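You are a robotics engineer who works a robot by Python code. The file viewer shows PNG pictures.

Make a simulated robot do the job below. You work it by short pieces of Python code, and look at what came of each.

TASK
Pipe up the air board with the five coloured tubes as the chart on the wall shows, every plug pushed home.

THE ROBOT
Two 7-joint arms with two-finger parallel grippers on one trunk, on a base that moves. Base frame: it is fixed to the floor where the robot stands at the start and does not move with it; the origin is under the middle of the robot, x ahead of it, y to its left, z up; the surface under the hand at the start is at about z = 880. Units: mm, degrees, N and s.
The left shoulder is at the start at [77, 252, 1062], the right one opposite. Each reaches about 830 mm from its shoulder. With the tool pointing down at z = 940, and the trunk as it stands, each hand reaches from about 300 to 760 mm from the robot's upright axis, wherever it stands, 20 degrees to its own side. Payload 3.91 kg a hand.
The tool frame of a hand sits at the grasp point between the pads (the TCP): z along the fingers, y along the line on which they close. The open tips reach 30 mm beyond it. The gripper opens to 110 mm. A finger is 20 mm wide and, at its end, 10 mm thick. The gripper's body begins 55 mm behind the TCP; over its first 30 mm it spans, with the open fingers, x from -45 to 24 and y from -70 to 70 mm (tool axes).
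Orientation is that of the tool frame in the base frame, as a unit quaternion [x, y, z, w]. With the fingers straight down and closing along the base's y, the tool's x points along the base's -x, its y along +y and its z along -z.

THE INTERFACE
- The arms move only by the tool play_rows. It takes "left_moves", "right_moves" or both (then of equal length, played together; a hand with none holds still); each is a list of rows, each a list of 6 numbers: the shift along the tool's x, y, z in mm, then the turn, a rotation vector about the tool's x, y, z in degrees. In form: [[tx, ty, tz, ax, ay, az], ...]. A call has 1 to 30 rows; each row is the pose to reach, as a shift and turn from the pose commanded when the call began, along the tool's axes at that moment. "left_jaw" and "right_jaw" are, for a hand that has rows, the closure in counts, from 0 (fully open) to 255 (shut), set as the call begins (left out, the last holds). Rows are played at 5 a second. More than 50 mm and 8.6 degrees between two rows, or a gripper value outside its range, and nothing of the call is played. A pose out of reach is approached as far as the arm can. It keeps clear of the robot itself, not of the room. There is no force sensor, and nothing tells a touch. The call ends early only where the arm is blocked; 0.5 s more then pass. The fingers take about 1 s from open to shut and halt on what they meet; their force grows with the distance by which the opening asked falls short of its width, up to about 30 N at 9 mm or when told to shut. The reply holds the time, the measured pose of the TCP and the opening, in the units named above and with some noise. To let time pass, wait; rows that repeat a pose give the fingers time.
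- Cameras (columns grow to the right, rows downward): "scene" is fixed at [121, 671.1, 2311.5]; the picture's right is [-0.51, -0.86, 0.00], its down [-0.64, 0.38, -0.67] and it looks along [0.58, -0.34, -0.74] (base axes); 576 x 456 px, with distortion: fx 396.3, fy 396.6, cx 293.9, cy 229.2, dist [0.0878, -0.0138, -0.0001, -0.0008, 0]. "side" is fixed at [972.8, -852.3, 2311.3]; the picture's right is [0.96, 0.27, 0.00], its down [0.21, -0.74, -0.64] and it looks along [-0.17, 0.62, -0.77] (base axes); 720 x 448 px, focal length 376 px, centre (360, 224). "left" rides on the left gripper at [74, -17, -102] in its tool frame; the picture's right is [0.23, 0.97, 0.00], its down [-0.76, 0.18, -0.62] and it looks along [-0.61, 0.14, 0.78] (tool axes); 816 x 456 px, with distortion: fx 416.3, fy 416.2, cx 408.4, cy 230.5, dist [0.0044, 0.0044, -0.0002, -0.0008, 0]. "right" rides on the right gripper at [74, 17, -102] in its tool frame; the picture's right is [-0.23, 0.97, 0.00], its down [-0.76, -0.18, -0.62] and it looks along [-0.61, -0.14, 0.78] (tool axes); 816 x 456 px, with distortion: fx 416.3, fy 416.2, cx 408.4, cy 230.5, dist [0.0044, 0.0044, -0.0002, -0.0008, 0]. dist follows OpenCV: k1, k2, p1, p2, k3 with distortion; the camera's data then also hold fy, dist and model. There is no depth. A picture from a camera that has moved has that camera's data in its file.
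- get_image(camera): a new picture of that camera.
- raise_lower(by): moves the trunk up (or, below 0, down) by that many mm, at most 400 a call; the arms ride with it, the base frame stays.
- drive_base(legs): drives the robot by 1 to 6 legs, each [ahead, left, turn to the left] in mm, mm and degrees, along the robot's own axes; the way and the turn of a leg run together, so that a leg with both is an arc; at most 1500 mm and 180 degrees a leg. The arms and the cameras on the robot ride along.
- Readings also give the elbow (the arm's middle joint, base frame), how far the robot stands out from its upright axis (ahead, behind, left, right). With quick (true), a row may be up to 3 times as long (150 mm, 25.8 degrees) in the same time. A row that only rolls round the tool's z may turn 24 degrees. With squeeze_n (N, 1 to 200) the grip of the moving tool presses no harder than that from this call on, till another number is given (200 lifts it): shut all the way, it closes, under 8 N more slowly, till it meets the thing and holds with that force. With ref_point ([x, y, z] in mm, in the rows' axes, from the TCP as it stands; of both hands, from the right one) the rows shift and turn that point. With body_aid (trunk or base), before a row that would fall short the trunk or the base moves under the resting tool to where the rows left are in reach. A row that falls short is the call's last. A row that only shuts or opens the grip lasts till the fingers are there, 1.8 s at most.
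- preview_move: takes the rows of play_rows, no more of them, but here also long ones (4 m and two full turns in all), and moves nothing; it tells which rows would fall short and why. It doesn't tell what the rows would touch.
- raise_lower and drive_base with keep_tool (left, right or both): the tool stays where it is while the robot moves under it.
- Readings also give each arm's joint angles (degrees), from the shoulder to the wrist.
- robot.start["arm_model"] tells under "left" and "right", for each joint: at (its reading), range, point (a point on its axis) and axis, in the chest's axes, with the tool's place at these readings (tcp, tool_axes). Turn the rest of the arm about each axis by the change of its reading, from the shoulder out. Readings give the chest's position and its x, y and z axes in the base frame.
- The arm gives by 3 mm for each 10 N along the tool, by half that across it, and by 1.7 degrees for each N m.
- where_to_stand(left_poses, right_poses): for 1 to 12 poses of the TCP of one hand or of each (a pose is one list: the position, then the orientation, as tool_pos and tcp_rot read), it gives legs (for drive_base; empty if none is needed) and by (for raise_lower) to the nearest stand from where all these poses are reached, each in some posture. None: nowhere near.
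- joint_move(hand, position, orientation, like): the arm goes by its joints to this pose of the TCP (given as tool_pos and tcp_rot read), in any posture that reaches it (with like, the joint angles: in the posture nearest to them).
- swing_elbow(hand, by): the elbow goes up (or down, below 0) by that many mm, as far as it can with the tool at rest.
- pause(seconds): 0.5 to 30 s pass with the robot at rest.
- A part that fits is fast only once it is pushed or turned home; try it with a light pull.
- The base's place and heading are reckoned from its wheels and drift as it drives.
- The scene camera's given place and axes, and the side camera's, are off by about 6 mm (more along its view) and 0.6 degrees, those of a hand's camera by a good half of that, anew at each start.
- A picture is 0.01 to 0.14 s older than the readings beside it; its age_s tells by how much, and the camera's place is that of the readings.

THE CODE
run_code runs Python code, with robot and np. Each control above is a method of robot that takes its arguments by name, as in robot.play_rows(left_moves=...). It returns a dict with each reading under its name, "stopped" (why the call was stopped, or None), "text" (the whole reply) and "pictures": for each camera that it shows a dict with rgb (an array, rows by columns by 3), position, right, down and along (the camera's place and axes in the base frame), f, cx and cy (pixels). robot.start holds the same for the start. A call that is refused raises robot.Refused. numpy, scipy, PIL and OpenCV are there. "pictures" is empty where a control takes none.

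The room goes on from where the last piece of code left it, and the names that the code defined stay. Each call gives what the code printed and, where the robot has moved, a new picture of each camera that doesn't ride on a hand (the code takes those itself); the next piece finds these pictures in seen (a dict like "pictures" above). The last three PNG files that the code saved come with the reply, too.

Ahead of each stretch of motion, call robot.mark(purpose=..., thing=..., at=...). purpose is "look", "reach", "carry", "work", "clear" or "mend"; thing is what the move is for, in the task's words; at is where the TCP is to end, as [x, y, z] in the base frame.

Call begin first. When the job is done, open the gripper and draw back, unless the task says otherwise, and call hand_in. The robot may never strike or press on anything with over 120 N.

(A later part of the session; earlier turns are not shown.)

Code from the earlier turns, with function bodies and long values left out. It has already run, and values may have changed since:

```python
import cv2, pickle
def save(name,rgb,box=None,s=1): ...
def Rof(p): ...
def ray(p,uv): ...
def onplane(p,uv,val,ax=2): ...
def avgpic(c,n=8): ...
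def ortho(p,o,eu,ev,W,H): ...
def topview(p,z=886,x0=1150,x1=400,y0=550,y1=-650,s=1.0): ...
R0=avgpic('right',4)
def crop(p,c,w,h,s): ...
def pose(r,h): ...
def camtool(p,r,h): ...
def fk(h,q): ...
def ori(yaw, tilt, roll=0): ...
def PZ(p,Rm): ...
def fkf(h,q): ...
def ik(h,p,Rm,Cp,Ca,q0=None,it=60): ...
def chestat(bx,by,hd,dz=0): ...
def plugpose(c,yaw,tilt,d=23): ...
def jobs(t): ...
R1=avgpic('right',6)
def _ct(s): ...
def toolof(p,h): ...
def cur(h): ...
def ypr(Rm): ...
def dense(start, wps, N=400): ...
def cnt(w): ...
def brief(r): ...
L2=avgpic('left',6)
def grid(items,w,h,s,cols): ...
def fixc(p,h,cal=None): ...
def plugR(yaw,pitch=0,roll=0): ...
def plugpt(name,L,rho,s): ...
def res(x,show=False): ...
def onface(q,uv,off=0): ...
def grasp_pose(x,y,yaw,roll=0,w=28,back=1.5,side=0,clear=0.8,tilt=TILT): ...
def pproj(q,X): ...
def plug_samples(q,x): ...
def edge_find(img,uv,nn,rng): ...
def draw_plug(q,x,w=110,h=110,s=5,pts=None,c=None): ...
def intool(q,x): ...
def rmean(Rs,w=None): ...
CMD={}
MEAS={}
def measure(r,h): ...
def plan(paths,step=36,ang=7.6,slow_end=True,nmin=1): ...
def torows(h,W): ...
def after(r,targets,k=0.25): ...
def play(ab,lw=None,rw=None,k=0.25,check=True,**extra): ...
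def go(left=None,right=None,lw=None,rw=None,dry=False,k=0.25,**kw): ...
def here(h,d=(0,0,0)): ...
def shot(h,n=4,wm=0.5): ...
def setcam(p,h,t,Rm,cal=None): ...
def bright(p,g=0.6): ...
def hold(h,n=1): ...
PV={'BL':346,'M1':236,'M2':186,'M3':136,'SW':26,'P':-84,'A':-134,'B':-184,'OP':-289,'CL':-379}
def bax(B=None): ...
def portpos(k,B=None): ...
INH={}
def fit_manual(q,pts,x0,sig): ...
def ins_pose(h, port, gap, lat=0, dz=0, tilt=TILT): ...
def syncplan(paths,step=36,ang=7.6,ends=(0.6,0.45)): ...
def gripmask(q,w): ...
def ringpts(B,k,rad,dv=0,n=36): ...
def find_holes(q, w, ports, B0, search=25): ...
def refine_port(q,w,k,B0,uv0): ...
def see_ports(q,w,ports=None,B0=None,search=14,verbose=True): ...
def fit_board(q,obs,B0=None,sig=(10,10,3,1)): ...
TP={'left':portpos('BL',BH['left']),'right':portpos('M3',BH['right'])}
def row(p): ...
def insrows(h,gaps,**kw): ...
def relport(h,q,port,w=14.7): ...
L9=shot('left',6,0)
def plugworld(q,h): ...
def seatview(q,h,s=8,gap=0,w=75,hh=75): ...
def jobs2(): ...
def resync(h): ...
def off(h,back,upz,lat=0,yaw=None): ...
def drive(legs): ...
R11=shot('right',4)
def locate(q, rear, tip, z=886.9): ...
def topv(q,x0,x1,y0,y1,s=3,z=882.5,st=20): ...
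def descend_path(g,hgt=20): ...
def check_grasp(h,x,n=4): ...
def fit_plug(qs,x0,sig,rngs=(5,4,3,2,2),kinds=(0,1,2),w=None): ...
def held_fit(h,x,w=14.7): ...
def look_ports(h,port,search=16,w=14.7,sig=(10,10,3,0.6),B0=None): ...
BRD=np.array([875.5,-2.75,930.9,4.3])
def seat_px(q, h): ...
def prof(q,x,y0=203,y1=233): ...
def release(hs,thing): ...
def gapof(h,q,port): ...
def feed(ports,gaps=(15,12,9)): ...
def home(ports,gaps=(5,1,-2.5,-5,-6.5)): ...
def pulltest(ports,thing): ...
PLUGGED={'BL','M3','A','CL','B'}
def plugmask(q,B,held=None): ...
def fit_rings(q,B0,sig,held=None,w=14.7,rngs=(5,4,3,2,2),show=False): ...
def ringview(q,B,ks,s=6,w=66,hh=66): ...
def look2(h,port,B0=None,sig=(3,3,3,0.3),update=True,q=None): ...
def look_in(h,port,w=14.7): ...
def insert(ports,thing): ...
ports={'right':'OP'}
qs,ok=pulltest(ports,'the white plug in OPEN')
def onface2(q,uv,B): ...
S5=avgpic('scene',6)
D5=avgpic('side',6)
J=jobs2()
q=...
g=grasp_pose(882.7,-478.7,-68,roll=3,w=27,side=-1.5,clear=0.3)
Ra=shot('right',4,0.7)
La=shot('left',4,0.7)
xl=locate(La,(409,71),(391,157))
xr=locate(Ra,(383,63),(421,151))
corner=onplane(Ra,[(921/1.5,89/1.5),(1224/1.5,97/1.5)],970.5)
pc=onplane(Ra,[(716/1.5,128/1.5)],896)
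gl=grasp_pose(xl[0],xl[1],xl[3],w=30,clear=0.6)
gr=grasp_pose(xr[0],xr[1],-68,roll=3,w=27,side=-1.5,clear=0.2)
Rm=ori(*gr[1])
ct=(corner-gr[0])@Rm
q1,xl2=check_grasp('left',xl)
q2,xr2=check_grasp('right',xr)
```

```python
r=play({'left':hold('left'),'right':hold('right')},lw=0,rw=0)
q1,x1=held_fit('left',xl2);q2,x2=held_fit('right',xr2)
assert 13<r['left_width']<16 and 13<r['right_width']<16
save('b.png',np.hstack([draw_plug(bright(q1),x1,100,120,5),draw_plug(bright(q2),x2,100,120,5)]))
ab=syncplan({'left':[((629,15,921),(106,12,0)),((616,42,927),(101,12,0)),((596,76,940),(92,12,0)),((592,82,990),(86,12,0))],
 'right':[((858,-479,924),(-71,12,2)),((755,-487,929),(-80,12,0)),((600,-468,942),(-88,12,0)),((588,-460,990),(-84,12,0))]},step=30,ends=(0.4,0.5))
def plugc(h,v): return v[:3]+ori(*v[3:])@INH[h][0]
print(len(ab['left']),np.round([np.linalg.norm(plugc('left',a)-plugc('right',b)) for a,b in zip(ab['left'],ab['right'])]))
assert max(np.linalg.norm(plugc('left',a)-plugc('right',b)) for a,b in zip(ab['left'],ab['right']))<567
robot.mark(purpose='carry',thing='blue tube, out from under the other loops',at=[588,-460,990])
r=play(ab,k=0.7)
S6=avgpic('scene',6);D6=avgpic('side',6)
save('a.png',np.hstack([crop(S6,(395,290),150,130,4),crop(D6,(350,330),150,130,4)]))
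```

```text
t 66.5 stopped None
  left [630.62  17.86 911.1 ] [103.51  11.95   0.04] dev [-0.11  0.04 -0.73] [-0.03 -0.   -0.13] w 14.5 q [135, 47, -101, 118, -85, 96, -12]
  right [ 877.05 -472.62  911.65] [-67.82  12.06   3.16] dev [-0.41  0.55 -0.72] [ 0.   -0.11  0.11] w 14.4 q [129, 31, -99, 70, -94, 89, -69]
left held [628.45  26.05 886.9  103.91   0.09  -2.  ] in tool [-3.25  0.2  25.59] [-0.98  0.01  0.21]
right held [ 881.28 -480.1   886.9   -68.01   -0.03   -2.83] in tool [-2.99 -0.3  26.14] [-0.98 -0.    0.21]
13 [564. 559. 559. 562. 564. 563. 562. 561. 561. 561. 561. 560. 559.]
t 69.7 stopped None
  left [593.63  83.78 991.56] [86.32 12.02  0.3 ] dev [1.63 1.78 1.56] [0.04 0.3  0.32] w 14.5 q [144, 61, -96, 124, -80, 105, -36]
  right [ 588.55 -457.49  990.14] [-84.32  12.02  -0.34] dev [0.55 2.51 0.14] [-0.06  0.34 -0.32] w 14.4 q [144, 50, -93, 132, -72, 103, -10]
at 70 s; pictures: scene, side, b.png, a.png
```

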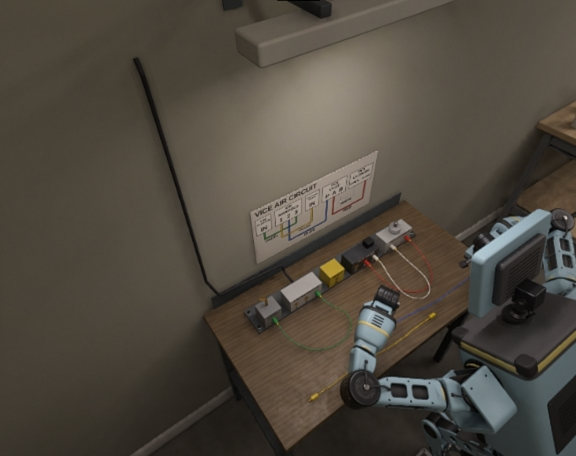

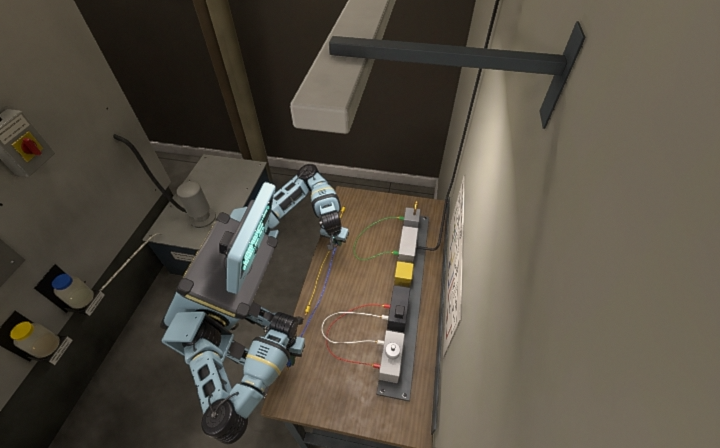

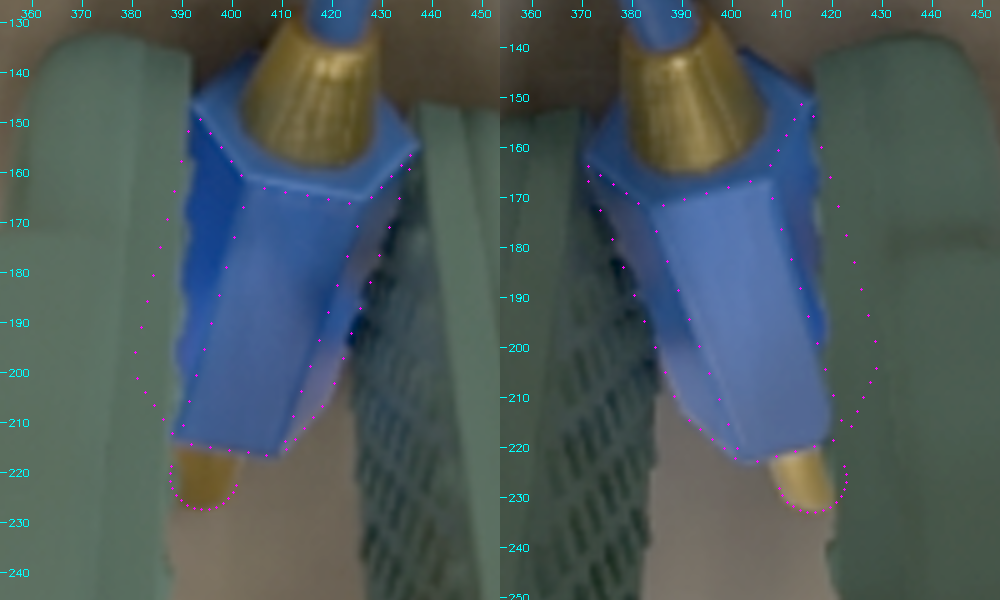

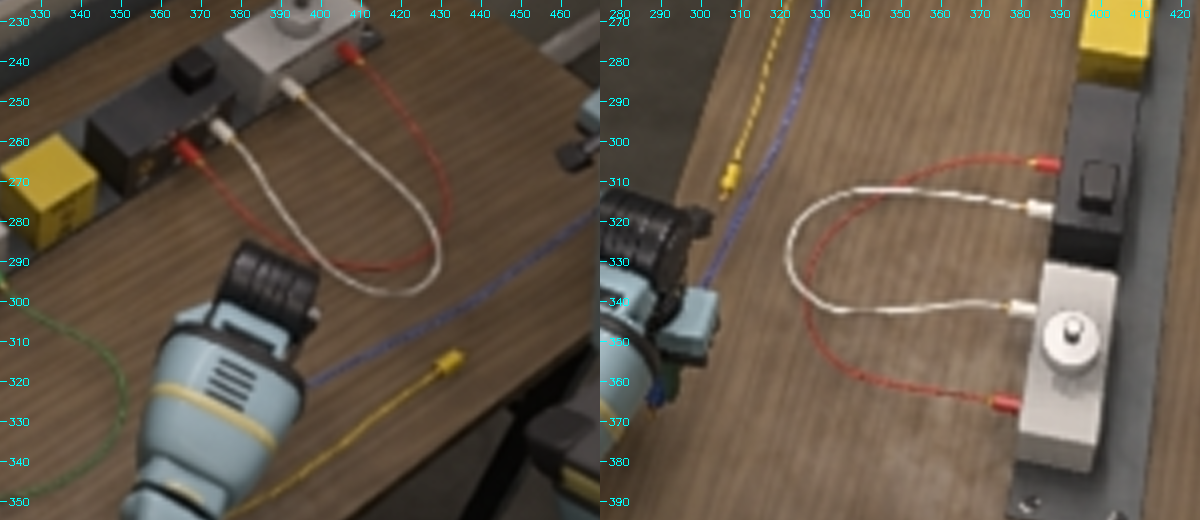

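```python
PLUGGED|={'OP'}
robot.mark(purpose='carry',thing='blue tube',at=[815,178,956])
r=drive([[-17,303,0]])
pl=ins_pose('left','M2',36,-4,dz=3);pr=ins_pose('right','P',36,4,dz=3);print(pl,pr)
l0=CMD['left'][0];r0=CMD['right'][0]
ab=syncplan({'left':[((625,l0[1]-45,1012),(62,13,0)),((715,245,1005),(27,13,0)),((785,185,972),(7,12,0)),pl],
 'right':[((625,r0[1]+15,1012),(-56,13,0)),((725,-110,1005),(-20,13,0)),((805,-90,972),(1,12,0)),pr]},ends=(0.6,0.35))
print(len(ab['left']),np.round([np.linalg.norm(plugc('left',a)-plugc('right',b)) for a,b in zip(ab['left'],ab['right'])]))
r=play(ab,k=0.7)
ql=look_ports('left','M2',search=28);qr=look_ports('right','P',search=28)
save('a.png',np.vstack([ql['rgb'],qr['rgb']]))
save('b.png',np.hstack([draw_plug(bright(ql),plugworld(ql,'left'),100,150,5),draw_plug(bright(qr),plugworld(qr,'right'),100,150,5)]))
```

```text
None 73.1 [163.7, 46.7, 4.3] [221.6, 47.8, 1083.1]
  left [555.59 383.12 992.06] [86.05 12.04  0.2 ]
  right [ 548.16 -158.04  989.59] [-84.52  11.91  -0.33]
(array([804.58, 174.29, 958.27]), (np.float64(3.9339343737148047), np.float64(11.868579516302178), np.float64(-0.0004198276628854331))) (array([824.25, -86.55, 958.83]), (np.float64(4.462071625945063), np.float64(12.074449604623455), np.float64(-0.00010529726899925166)))
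14 [551. 538. 522. 505. 484. 460. 433. 405. 376. 348. 319. 291. 268. 262.]
t 76.8 stopped None
  left [803.4  175.56 955.28] [ 4.   12.01 -0.1 ] dev [-1.18  1.27 -2.99] [-0.09 -0.15  0.07] w 14.6 q [131, 15, -94, 68, -91, 85, -127]
  right [824.6  -83.63 959.2 ] [ 4.42 12.27 -0.06] dev [0.35 2.92 0.37] [-0.04 -0.2  -0.04] w 14.4 q [130, 28, -91, 75, -92, 86, -133]
Traceback (most recent call last):
  File "code52", line 11, in <module>
    ql=look_ports('left','M2',search=28);qr=look_ports('right','P',search=28)
  File "code32", line 13, in look_ports
    ob=see_ports(q,w,B0=B0,search=search,verbose=False);B,e,sd=fit_board(q,ob,B0,sig=sig)
                                                               ~~~~~~~~~^^^^^^^^^^^^^^^^^
  File "code21", line 58, in fit_board
    s=least_squares(f,B0);return s.x,s.fun[:-4]*0.4,np.sqrt(np.diag(np.linalg.inv(s.jac.T@s.jac)))
  File "code21", line 57, in <lambda>
    f=lambda B:np.r_[np.concatenate([pproj(q,portpos(k,B))[0]-uv for k,uv in obs.items()])/0.4,(B-B0)/np.array(sig)]
                     ~~~~~~~~~~~~~~^^^^^^^^^^^^^^^^^^^^^^^^^^^^^^^^^^^^^^^^^^^^^^^^^^^^^^^
ValueError: need at least one array to concatenate
at 77 s; pictures: scene, side
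```

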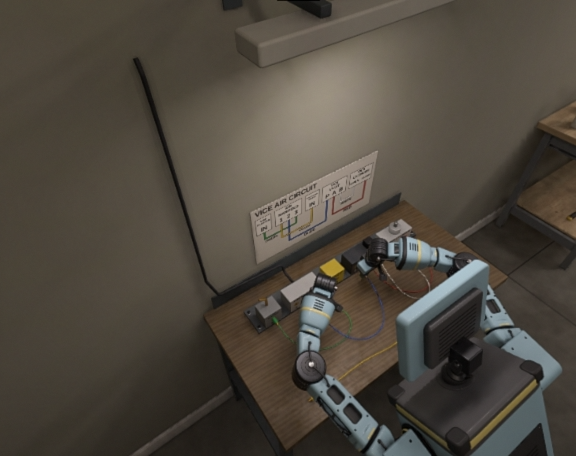

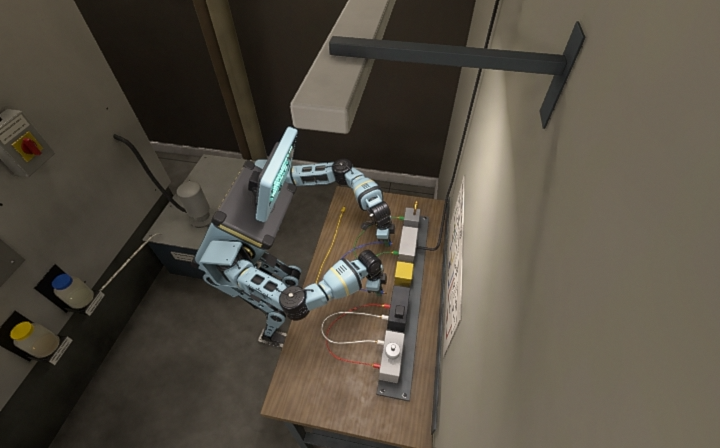

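```python
ql=setcam(shot('left',5,0),'left',CMD['left'][0],MEAS['left'][1]);qr=setcam(shot('right',5,0),'right',CMD['right'][0],MEAS['right'][1])
def mark_ports(q,B):
    im=q['rgb'].copy()
    for k in PV:
        if (portpos(k,B)-q['position'])@q['along']>30:
            for uv in pproj(q,ringpts(B,k,10.15,n=16)[0]):
                if np.abs(uv).max()<2000: cv2.circle(im,tuple(uv.round().astype(int).tolist()),1,(0,255,255),-1)
    return im
save('a.png',np.vstack([mark_ports(ql,BRD),mark_ports(qr,BRD)]),None,1.3)
```

```text
at 77 s; pictures: a.png
```

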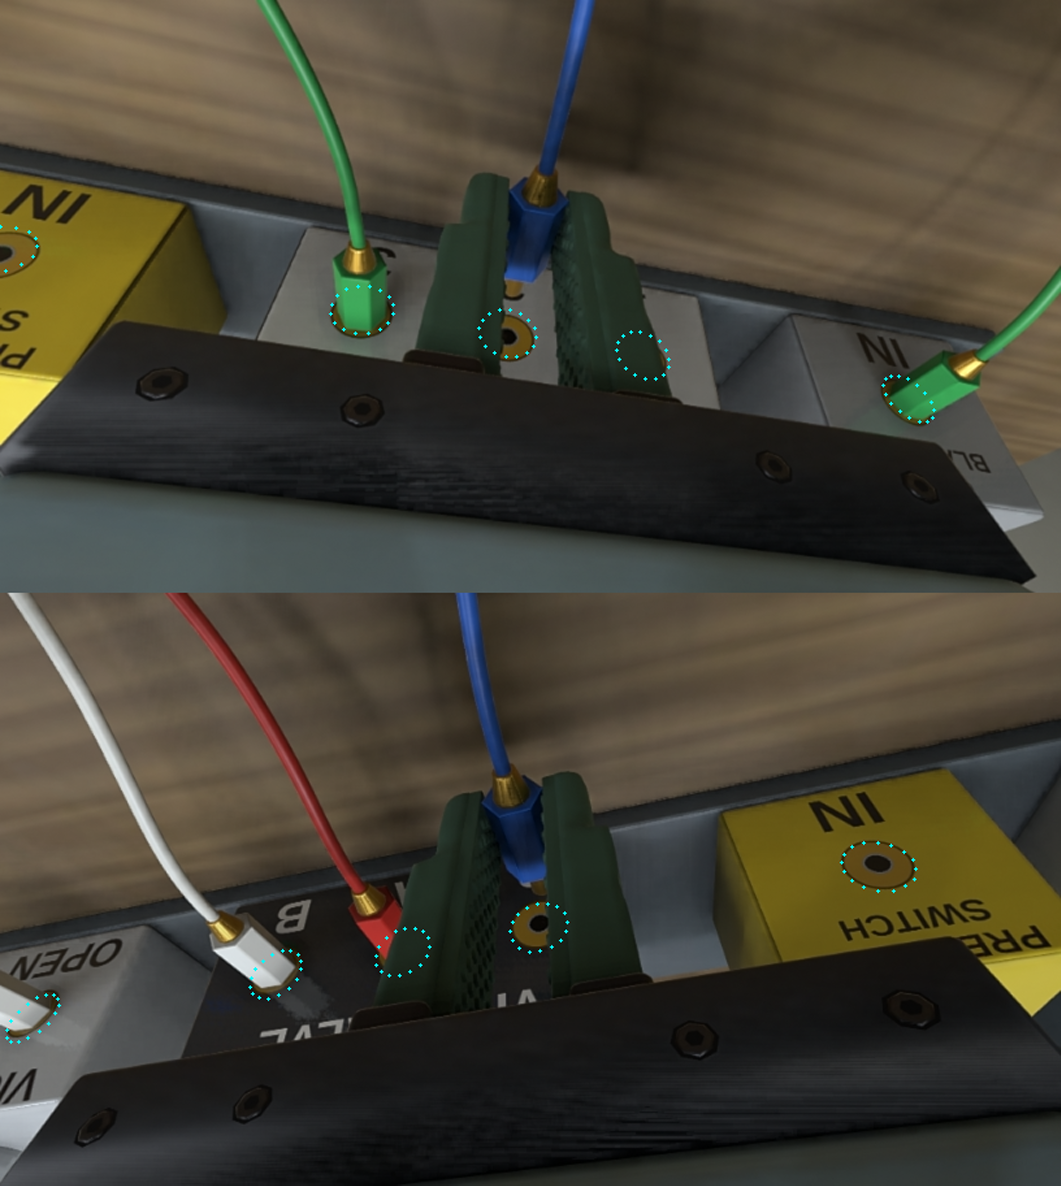

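```python
ql=look2('left','M2',B0=BRD.copy(),sig=(5,5,3,0.4),q=ql);qr=look2('right','P',B0=BRD.copy(),sig=(5,5,3,0.4),q=qr)
save('a.png',np.vstack([ringview(ql,ql['B'],['M3','M2','BL']),ringview(qr,qr['B'],['OP','P','SW'])]))
save('b.png',np.hstack([draw_plug(bright(ql),plugworld(ql,'left'),100,130,5),draw_plug(bright(qr),plugworld(qr,'right'),100,130,5)]))
```

```text
left {'BL': 30, 'M2': 18, 'M3': 31, 'SW': 21} B [877.4   -2.71 931.32   4.28] sd [0.16 0.07 0.09 0.04] | gap 38.7 lat -3.0 dz 0.5
right {'SW': 48, 'P': 23, 'B': 26, 'OP': 31} B [875.96  -2.22 929.53   3.97] sd [0.12 0.09 0.09 0.04] | gap 35.5 lat 5.5 dz 4.7
at 77 s; pictures: a.png, b.png
```

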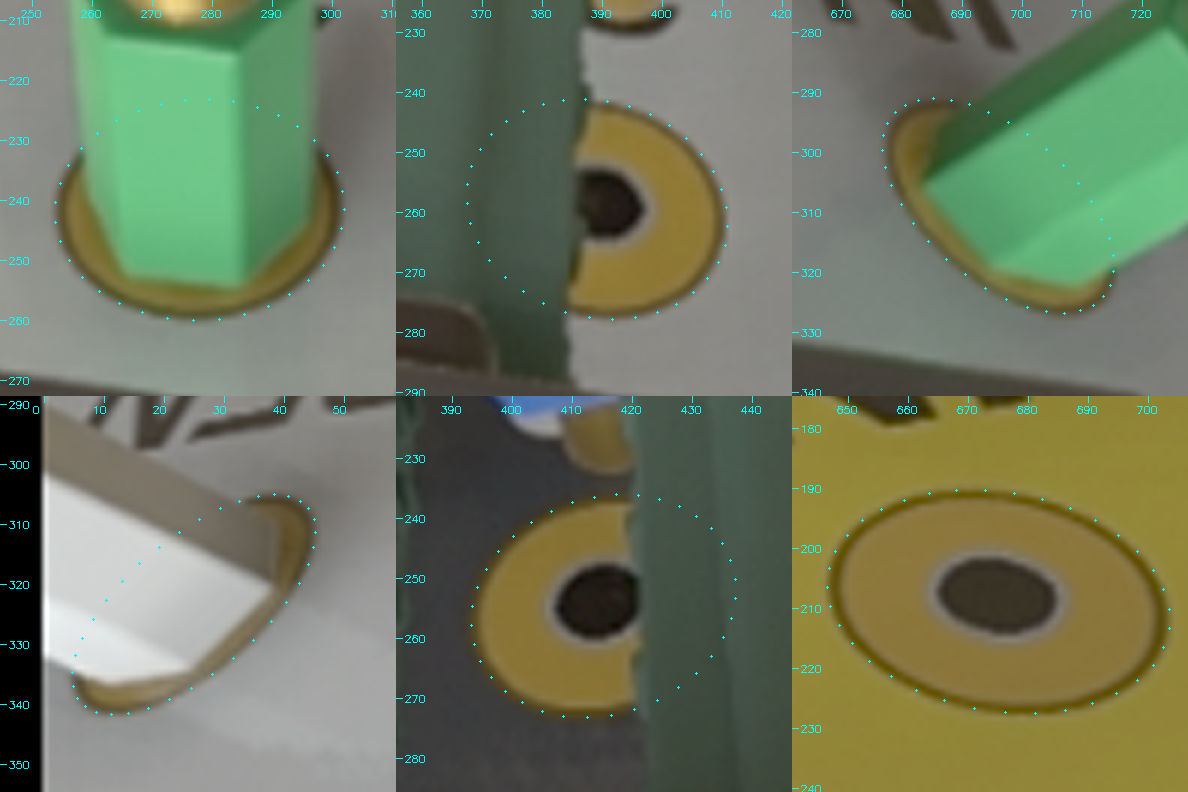

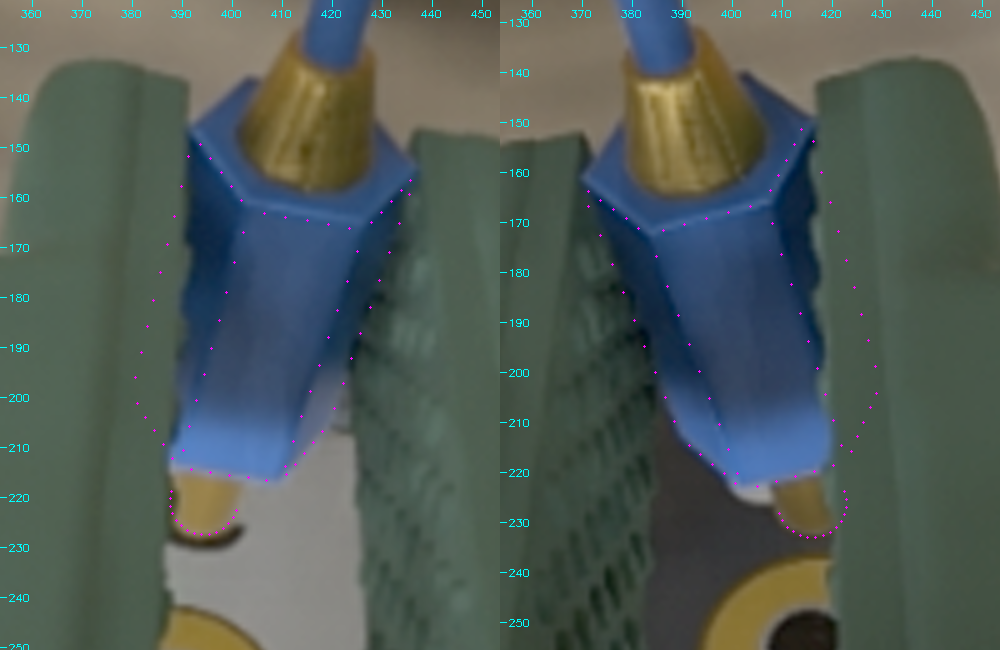

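```python
BRD=np.array([876.7,-2.5,930.6,4.2])
def insert(ports,thing,first=(27,19,15.8)):
    h0=list(ports)[0];robot.mark(purpose='work',thing=thing,at=ins_pose(h0,TP[h0],0)[0].tolist())
    play({h:insrows(h,first) for h in ports},k=0)
    qs={h:look2(h,ports[h],sig=(2,2,2,0.15)) for h in ports};rows_=[[seatview(qs[h],h,s=5,gap=15.8) for h in ports]]
    qs,ok=feed(ports,(14,11.5,9));rows_.append([seatview(qs[h],h,s=5,gap=9) for h in ports])
    if ok: qs=home(ports);rows_.append([seatview(qs[h],h,s=5) for h in ports])
    save('a.png',np.hstack([np.vstack(x) for x in rows_]));return qs,ok
ports={'left':'M2','right':'P'}
qs,ok=insert(ports,'blue tube plugs into 2 and P');print(ok)
```

```text
t 77.8 stopped None
  left [826.75 180.21 956.13] [ 4.   11.51  0.2 ] dev [0.37 0.31 0.44] [0.18 0.37 0.17] w 14.6 q [130, 12, -94, 59, -90, 85, -133]
  right [844.59 -89.66 956.58] [ 4.43 12.14 -0.06] dev [-0.08 -1.2   2.12] [-0.06 -0.07  0.07] w 14.4 q [129, 26, -91, 69, -93, 86, -137]
left {'BL': 30, 'M1': 25, 'M2': 18, 'M3': 31} B [875.45  -1.95 929.82   4.24] sd [0.28 0.08 0.11 0.05] | gap 14.2 lat -0.7 dz 1.4
right {'SW': 48, 'P': 13, 'A': 7, 'B': 20, 'OP': 16} B [876.64   0.38 928.67   3.84] sd [0.1  0.07 0.08 0.04] | gap 16.5 lat -2.5 dz 0.9
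t 78.7 stopped None
  left [831.65 180.83 954.45] [ 4.25 11.37  0.36] dev [ 0.31 -0.34  0.26] [0.32 0.52 0.42] w 14.6 q [130, 11, -94, 57, -90, 85, -134]
  right [850.91 -87.53 954.13] [ 4.34 12.13 -0.11] dev [-1.04 -2.15  0.52] [-0.1  -0.06 -0.03] w 14.4 q [129, 25, -91, 66, -93, 86, -138]
left {'BL': 31, 'M1': 27, 'M2': 17, 'M3': 33} B [876.5   -1.73 930.58   4.26] sd [0.27 0.08 0.11 0.05] | gap 10.2 lat 0.2 dz -0.9
right {'SW': 48, 'P': 14, 'A': 12, 'B': 21} B [877.9    1.12 928.56   3.75] sd [0.09 0.07 0.08 0.05] | gap 10.1 lat -0.7 dz 0.1
t 80.1 stopped None
  left [843.2  182.8  954.75] [ 4.2  10.86  0.45] dev [-3.6   0.5   0.56] [0.38 1.04 0.37] w 14.6 q [130, 8, -93, 49, -90, 86, -138]
  right [860.84 -86.27 954.89] [ 4.51 11.51 -0.24] dev [-6.56 -2.03  1.29] [-0.28  0.54  0.15] w 14.4 q [129, 22, -91, 60, -92, 86, -142]
left {'BL': 10, 'M1': 14, 'M3': 15} B [876.52  -1.06 927.85   4.24] sd [0.47 0.15 0.19 0.1 ] | gap -4.9 lat -0.5 dz 1.6
right {'SW': 18, 'A': 13, 'B': 14} B [877.67   0.82 926.51   3.93] sd [0.15 0.12 0.15 0.07] | gap -5.1 lat -0.4 dz 2.0
seat px {'left': -0.2, 'right': -1.83}
True
at 80 s; pictures: scene, side, a.png
```

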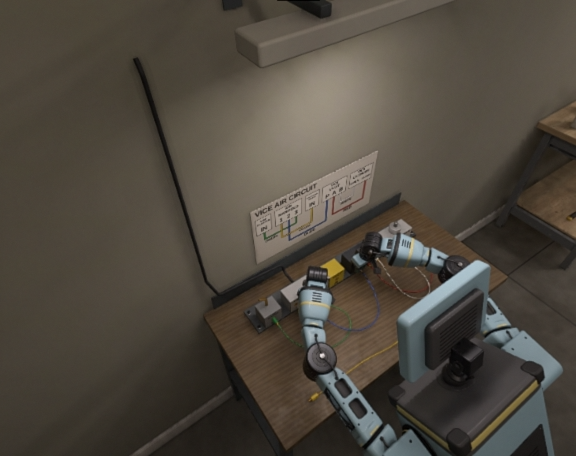

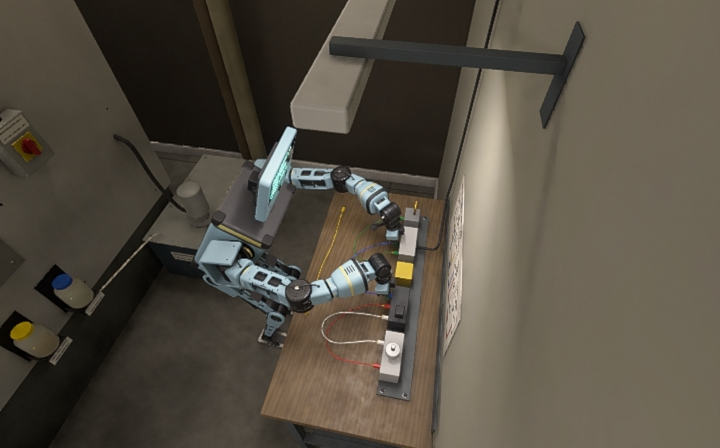

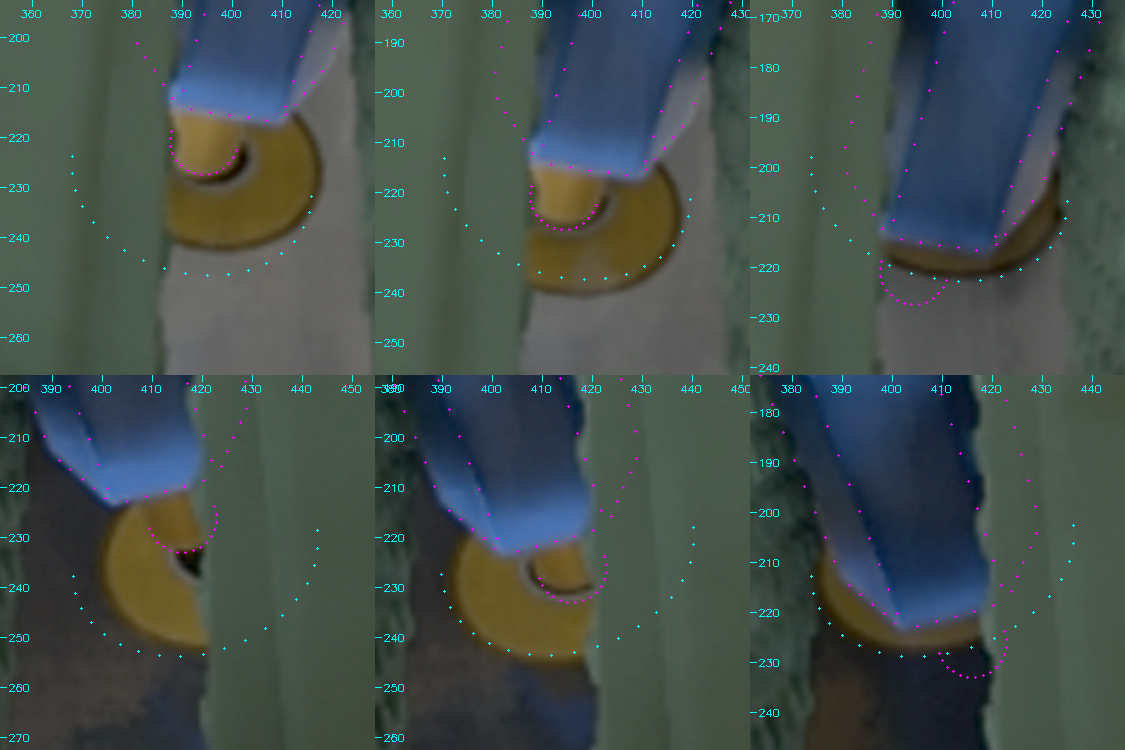

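```python
save('a.png',np.hstack([crop(bright(q,0.5),(404,c),40,30,10) for q,c in ((L9,211),(qs['left'],218),(qs['right'],223))]))
for q,y0 in ((L9,205),(qs['left'],212)):
    print(np.round(q['rgb'][y0:y0+14,402:405].astype(float).mean(1).T).astype(int))
```

```text
[[11 12 15 19 22 22 25 26 18 11 19 21 21 21]
 [36 39 41 40 34 26 23 22 15 10 21 24 24 24]
 [16 17 19 19 14  6  4  5  2  2 17 22 22 22]]
[[10 11 13 15 20 22 25 28 27 17 18 31 34 35]
 [25 27 28 27 26 22 20 21 21 13 16 31 35 36]
 [52 56 58 53 42 25 13 11 11  7 13 30 35 36]]
at 80 s; pictures: a.png
```

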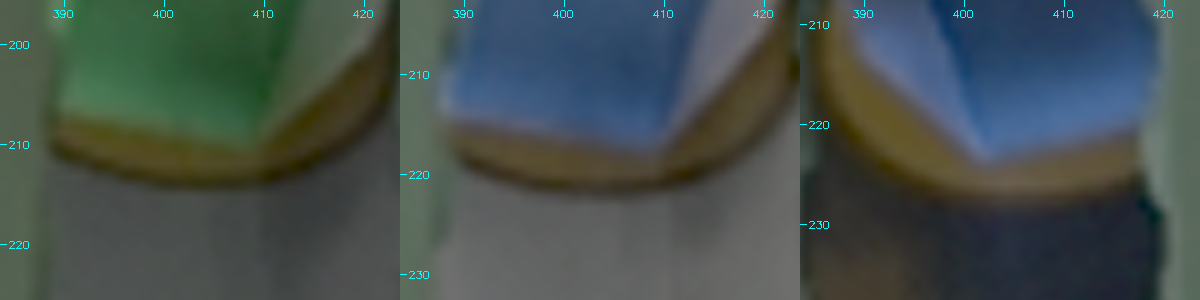

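```python
r=play({'left':insrows('left',[-8])},k=0)
qa=shot('left',6,0);print(seat_px(qa,'left'))
qs,ok=pulltest(ports,'the blue plugs');print(ok)
for q,y0 in ((qa,212),(qs['left'],212)):
    print(np.round(q['rgb'][y0:y0+14,402:405].astype(float).mean(1).T).astype(int))
save('a.png',np.hstack([crop(bright(q,0.5),(404,c),40,30,10) for q,c in ((qa,218),(qs['left'],218),(qs['right'],223))]))
S7=avgpic('scene',6);D7=avgpic('side',6)
save('c.png',np.vstack([topview(S7,x0=1000,x1=450),topview(D7,x0=1000,x1=450)]))
```

```text
t 80.5 stopped None
  left [842.18 182.18 955.33] [ 4.03 10.47  0.55] dev [-6.12 -0.23  1.14] [0.46 1.43 0.21] w 14.6 q [130, 7, -93, 48, -90, 86, -139]
  right [860.84 -86.29 954.85] [ 4.51 11.52 -0.24] dev [-6.56 -2.04  1.25] [-0.29  0.54  0.14] w 14.4 q [129, 22, -91, 60, -92, 86, -142]
-0.32685314339867183
t 81.2 stopped None
  left [842.01 182.05 954.63] [ 4.13 11.82  0.19] dev [3.49 0.35 0.44] [0.19 0.06 0.3 ] w 14.5 q [130, 10, -93, 53, -91, 85, -136]
  right [860.72 -86.33 954.54] [ 4.36 12.39 -0.05] dev [ 1.59 -1.48  0.94] [-0.03 -0.32 -0.01] w 14.4 q [129, 23, -91, 63, -93, 85, -140]
left {'BL': 31, 'M1': 39, 'M2': 6, 'M3': 32} B [872.83  -2.2  930.69   4.25] sd [0.25 0.08 0.1  0.05] | gap -0.8 lat 0.3 dz -0.9
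right {'SW': 48, 'P': 6, 'A': 16, 'B': 19} B [874.81   1.01 928.69   3.71] sd [0.1  0.08 0.09 0.04] | gap -0.3 lat -0.8 dz 0.1
seat px under pull {'left': 0.32, 'right': -1.09}
False
[[10 11 12 14 20 25 27 29 27 15 21 33 34 34]
 [24 26 26 26 25 22 21 22 20 12 20 33 35 36]
 [52 54 54 49 38 23 12 10 10  5 17 32 35 35]]
[[18 19 22 24 25 24 27 30 32 26 17 29 38 38]
 [40 42 44 43 37 27 23 24 26 20 14 28 38 39]
 [80 85 88 82 63 37 20 15 17 14 11 28 39 40]]
at 81 s; pictures: scene, side, a.png, c.png
```

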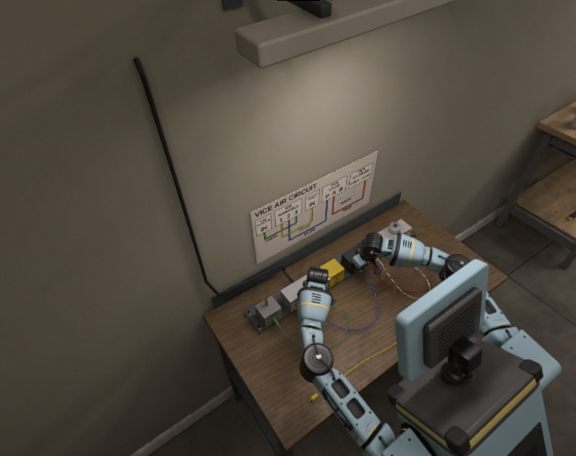

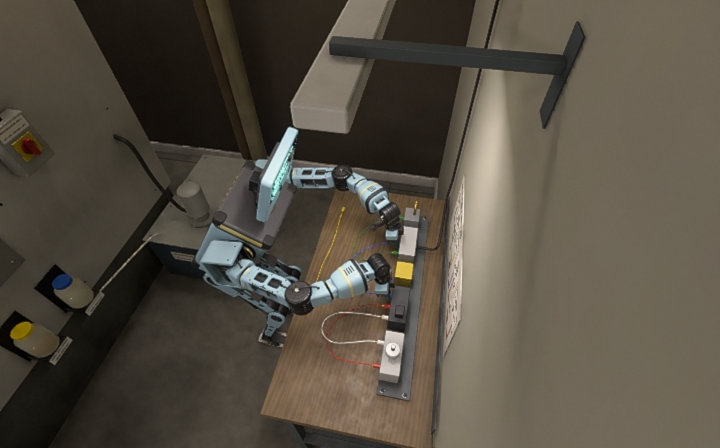

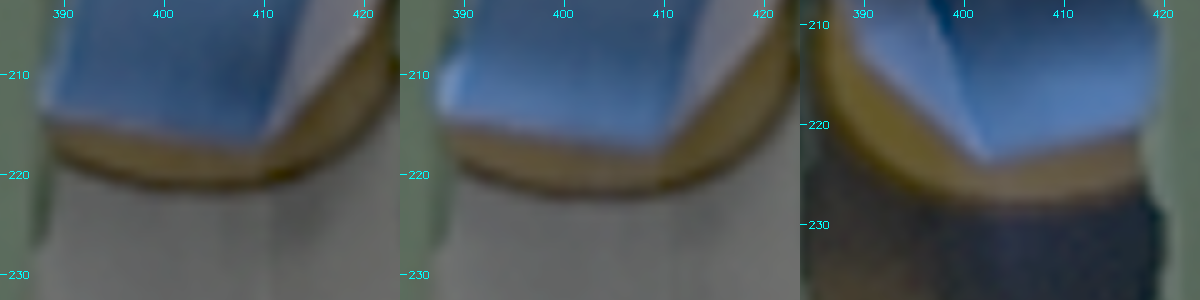

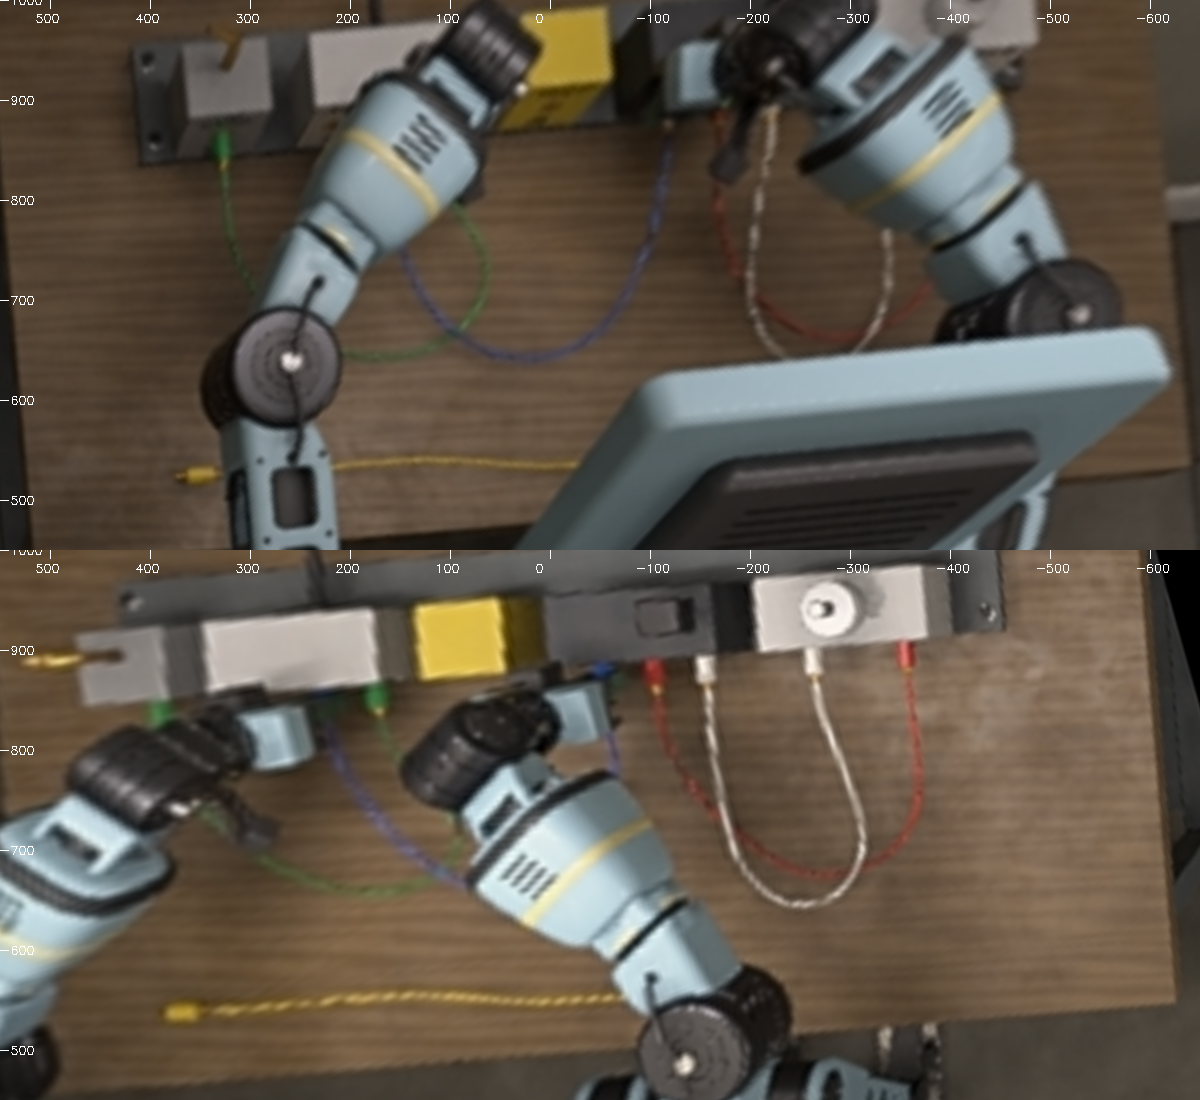

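```python
PLUGGED|={'M2','P'}
yl=locate(fixc(L2,'left'),(763,253),(704,289));yr=locate(fixc(R0,'right'),(505,50),(411,77));print(yl,yr)
r=release(['left','right'],'blue tube')
ab=syncplan({'left':[off('left',50,5,20,20),((610,320,975),(76,12,0)),((yl[0],yl[1]-12,956),(yl[3],12,0))],'right':[off('right',50,5,-12,-12),((625,-178,972),(-72,12,0)),((yr[0],yr[1]+12,956),(yr[3],12,0))]},ends=(0.6,0.4))
robot.mark(purpose='reach',thing='yellow tube plugs',at=[float(yl[0]),float(yl[1]-7),912])
r=play(ab,k=0.7)
La=shot('left',4,0.7);Ra=shot('right',4,0.7)
save('a.png',np.vstack([La['rgb'],Ra['rgb']]))
```

```text
[532.16 358.97 886.9   92.06   0.11   1.6 ] [ 553.58 -212.91  886.9   -87.49   -0.03    1.27]
t 82.9 stopped None
  left [826.93 178.49 980.15] [ 4.07 11.85  0.24] dev [ 0.38 -2.33  1.96] [0.24 0.03 0.24] w 30.2 q [132, 11, -92, 58, -90, 87, -134]
  right [846.71 -87.46 979.13] [ 4.4  12.16  0.1 ] dev [-0.45 -1.72  1.52] [ 0.1  -0.07  0.04] w 30.4 q [131, 25, -90, 66, -92, 88, -138]
t 86.2 stopped None
  left [530.75 347.18 955.82] [91.79 11.84  0.22] dev [-1.41  0.21 -0.18] [-0.17  0.21 -0.26] w 30.2 q [140, 58, -97, 131, -81, 102, -21]
  right [ 552.85 -202.49  956.67] [-87.44  12.04   0.11] dev [-0.73 -1.58  0.67] [-0.03 -0.11  0.05] w 30.4 q [138, 60, -93, 134, -80, 104, -14]
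at 86 s; pictures: scene, side, a.png
```

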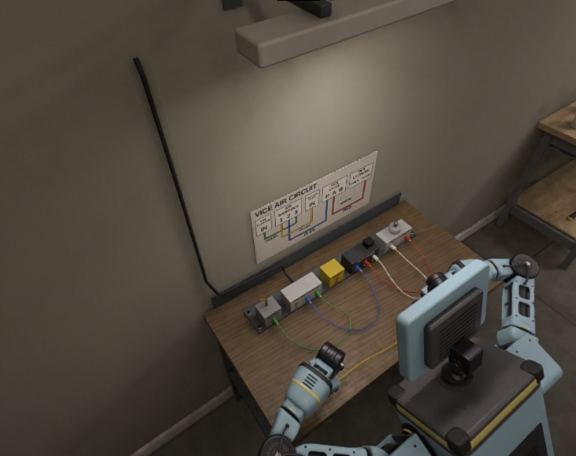

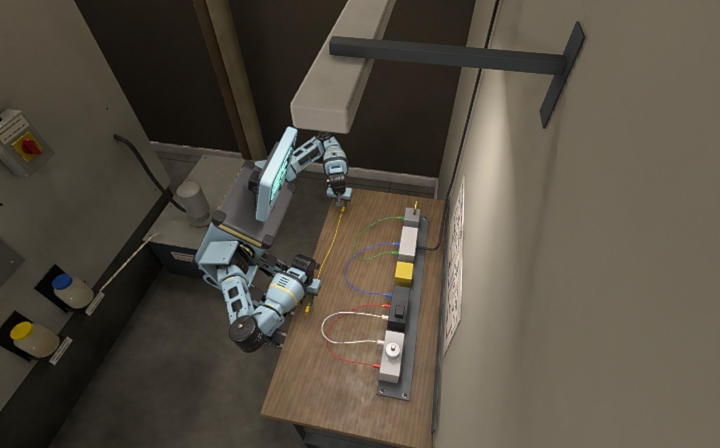

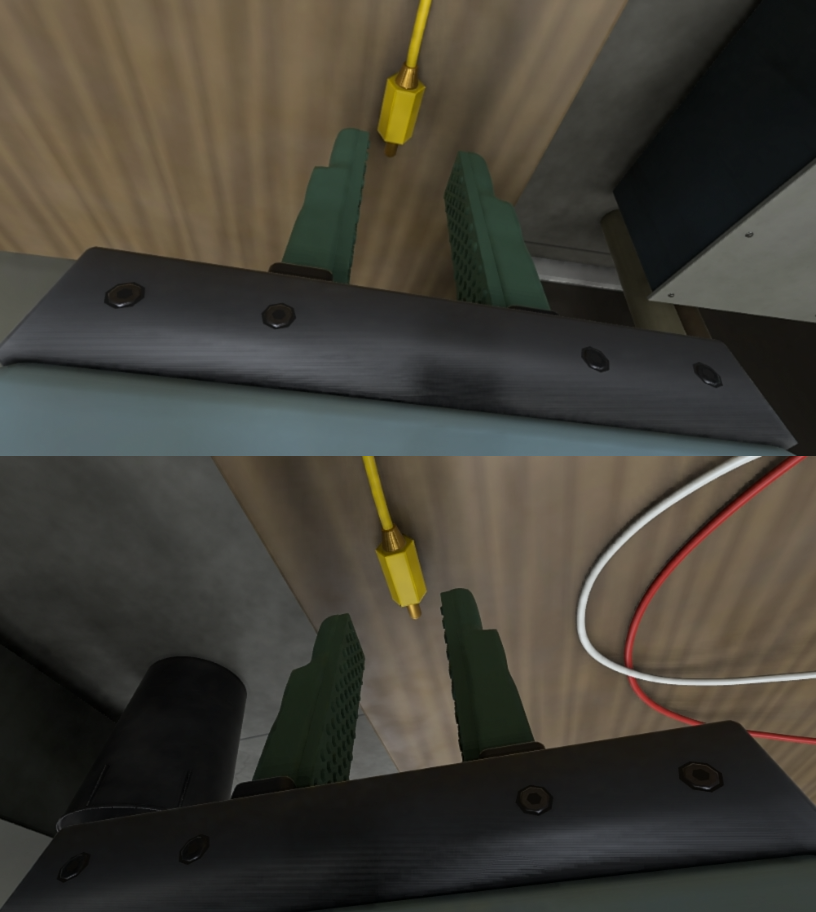

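```python
xl=locate(La,(412,67),(390,155));xr=locate(Ra,(389,73),(417,161));print(xl,xr)
gl=grasp_pose(xl[0],xl[1],xl[3],w=30,clear=0.7);gr=grasp_pose(xr[0],xr[1],xr[3],w=30,clear=0.3)
robot.mark(purpose='reach',thing='yellow tube plugs',at=gl[0].tolist())
r=go(left=descend_path(gl),right=descend_path(gr),step=20,k=0.4)
q1,xl2=check_grasp('left',xl);q2,xr2=check_grasp('right',xr)
save('a.png',np.hstack([draw_plug(bright(q1),xl2,150,130,4),draw_plug(bright(q2),xr2,150,130,4)]))
```

```text
[534.65 357.47 886.9   92.36  -0.01  -0.35] [ 554.6  -213.63  886.9   -86.58   -0.09    1.38]
t 87.5 stopped None
  left [534.48 351.36 913.6 ] [92.41 11.97  0.15] dev [-0.45  0.69  1.71] [-0.03  0.14  0.05] w 30.2 q [134, 59, -99, 131, -88, 98, -20]
  right [ 555.79 -206.24  911.63] [-86.53  12.     0.13] dev [1.58 0.67 0.15] [ 0.01 -0.13  0.05] w 30.4 q [132, 61, -96, 135, -88, 100, -15]
left plug [534.32 357.46 886.9   92.26   0.    -1.1 ] in tool [-0.62 -0.07 27.11] yaw off -0.1 tip clearance 2.1
right plug [ 554.65 -214.37  886.9   -87.21   -0.      0.53] in tool [-2.64 -1.38 25.82] yaw off -0.7 tip clearance 0.4
at 87 s; pictures: scene, side, a.png
```

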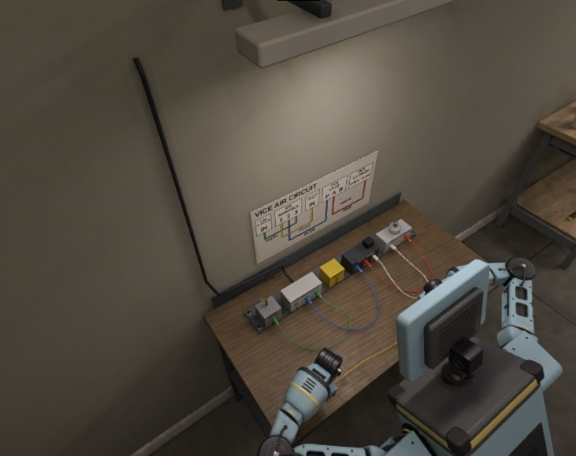

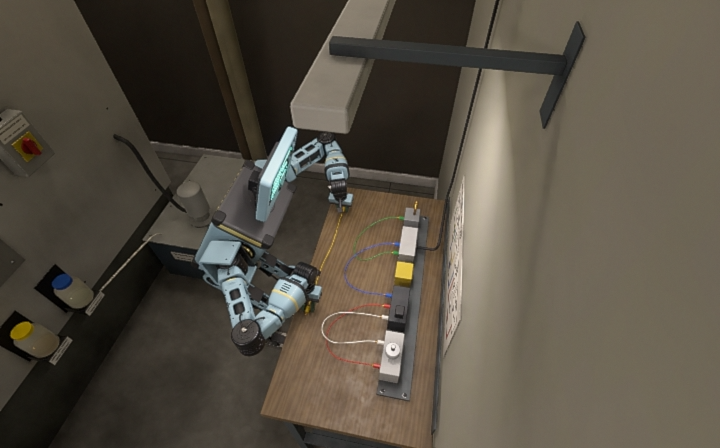

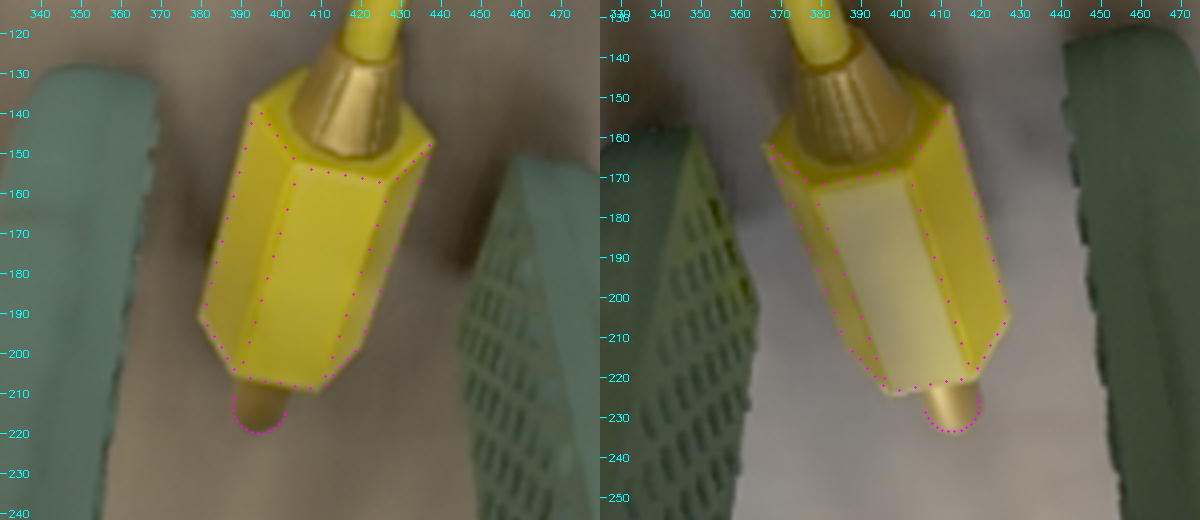

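```python
r=play({'left':[row(here('left',(0,-0.7,-1)))],'right':hold('right')},lw=0,rw=0)
q1,x1=held_fit('left',xl2);q2,x2=held_fit('right',xr2)
assert 13<r['left_width']<16 and 13<r['right_width']<16
save('c.png',np.hstack([draw_plug(bright(q1),x1,100,120,5),draw_plug(bright(q2),x2,100,120,5)]))
BRD=np.array([876.0,-1.0,930.3,4.15])
pl=ins_pose('left','M1',30,-4,dz=1);pr=ins_pose('right','SW',30,4,dz=1)
ab=syncplan({'left':[((540,342,948),(88,12,0)),((605,310,1000),(60,14,0)),((700,262,1005),(26,14,0)),((780,232,972),(7,12,0)),pl],
 'right':[((560,-196,948),(-83,12,0)),((620,-135,1000),(-54,14,0)),((715,-45,1005),(-19,14,0)),((795,15,972),(1,12,0)),pr]},ends=(0.6,0.35))
print(len(ab['left']),np.round([np.linalg.norm(plugc('left',a)-plugc('right',b)) for a,b in zip(ab['left'],ab['right'])]))
robot.mark(purpose='carry',thing='yellow tube',at=pl[0].tolist())
r=play(ab,k=0.7)
ql=look2('left','M1',B0=BRD.copy(),sig=(5,5,3,0.4));qr=look2('right','SW',B0=BRD.copy(),sig=(5,5,3,0.4))
save('a.png',np.vstack([mark_ports(ql,ql['B']),mark_ports(qr,qr['B'])]),None,1.3)
save('b.png',np.hstack([draw_plug(bright(ql),plugworld(ql,'left'),100,130,5),draw_plug(bright(qr),plugworld(qr,'right'),100,130,5)]))
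```

```text
t 88.1 stopped None
  left [535.92 350.98 912.64] [92.37 11.94  0.13] dev [1.17 0.73 1.07] [-0.05  0.07 -0.01] w 14.4 q [134, 59, -100, 131, -88, 98, -20]
  right [ 555.65 -206.15  911.59] [-86.51  12.     0.13] dev [0.81 0.5  0.05] [ 0.   -0.07  0.04] w 14.8 q [132, 61, -96, 135, -88, 100, -15]
left held [535.08 357.69 886.9   92.61   0.07   1.72] in tool [-1.46  0.24 26.38] [-0.98  0.    0.21]
right held [ 556.02 -214.49  886.9   -86.08    0.15   -0.5 ] in tool [-2.94  0.01 25.86] [-0.98  0.01  0.21]
15 [564. 540. 517. 495. 472. 446. 417. 387. 355. 323. 289. 256. 227. 207. 202.]
t 91.5 stopped None
  left [809.94 227.74 957.43] [ 4.01 12.07  0.02] dev [0.45 1.16 0.62] [ 0.03 -0.19  0.1 ] w 14.4 q [131, 21, -92, 70, -91, 86, -132]
  right [822.66  25.94 954.57] [ 3.56 11.62  0.03] dev [-0.11  0.67 -1.43] [ 0.02  0.24 -0.14] w 14.8 q [130, 12, -92, 63, -92, 86, -128]
left {'BL': 31, 'M1': 21, 'M2': 31, 'M3': 33} B [876.65  -2.03 930.24   4.15] sd [0.29 0.06 0.1  0.06] | gap 30.1 lat -2.1 dz 1.6
right {'M2': 13, 'M3': 32, 'SW': 23, 'P': 26, 'A': 26, 'B': 13} B [875.82  -1.32 930.77   3.94] sd [0.08 0.08 0.09 0.04] | gap 30.0 lat 4.7 dz -0.6
at 91 s; pictures: scene, side, c.png, a.png, b.png
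```

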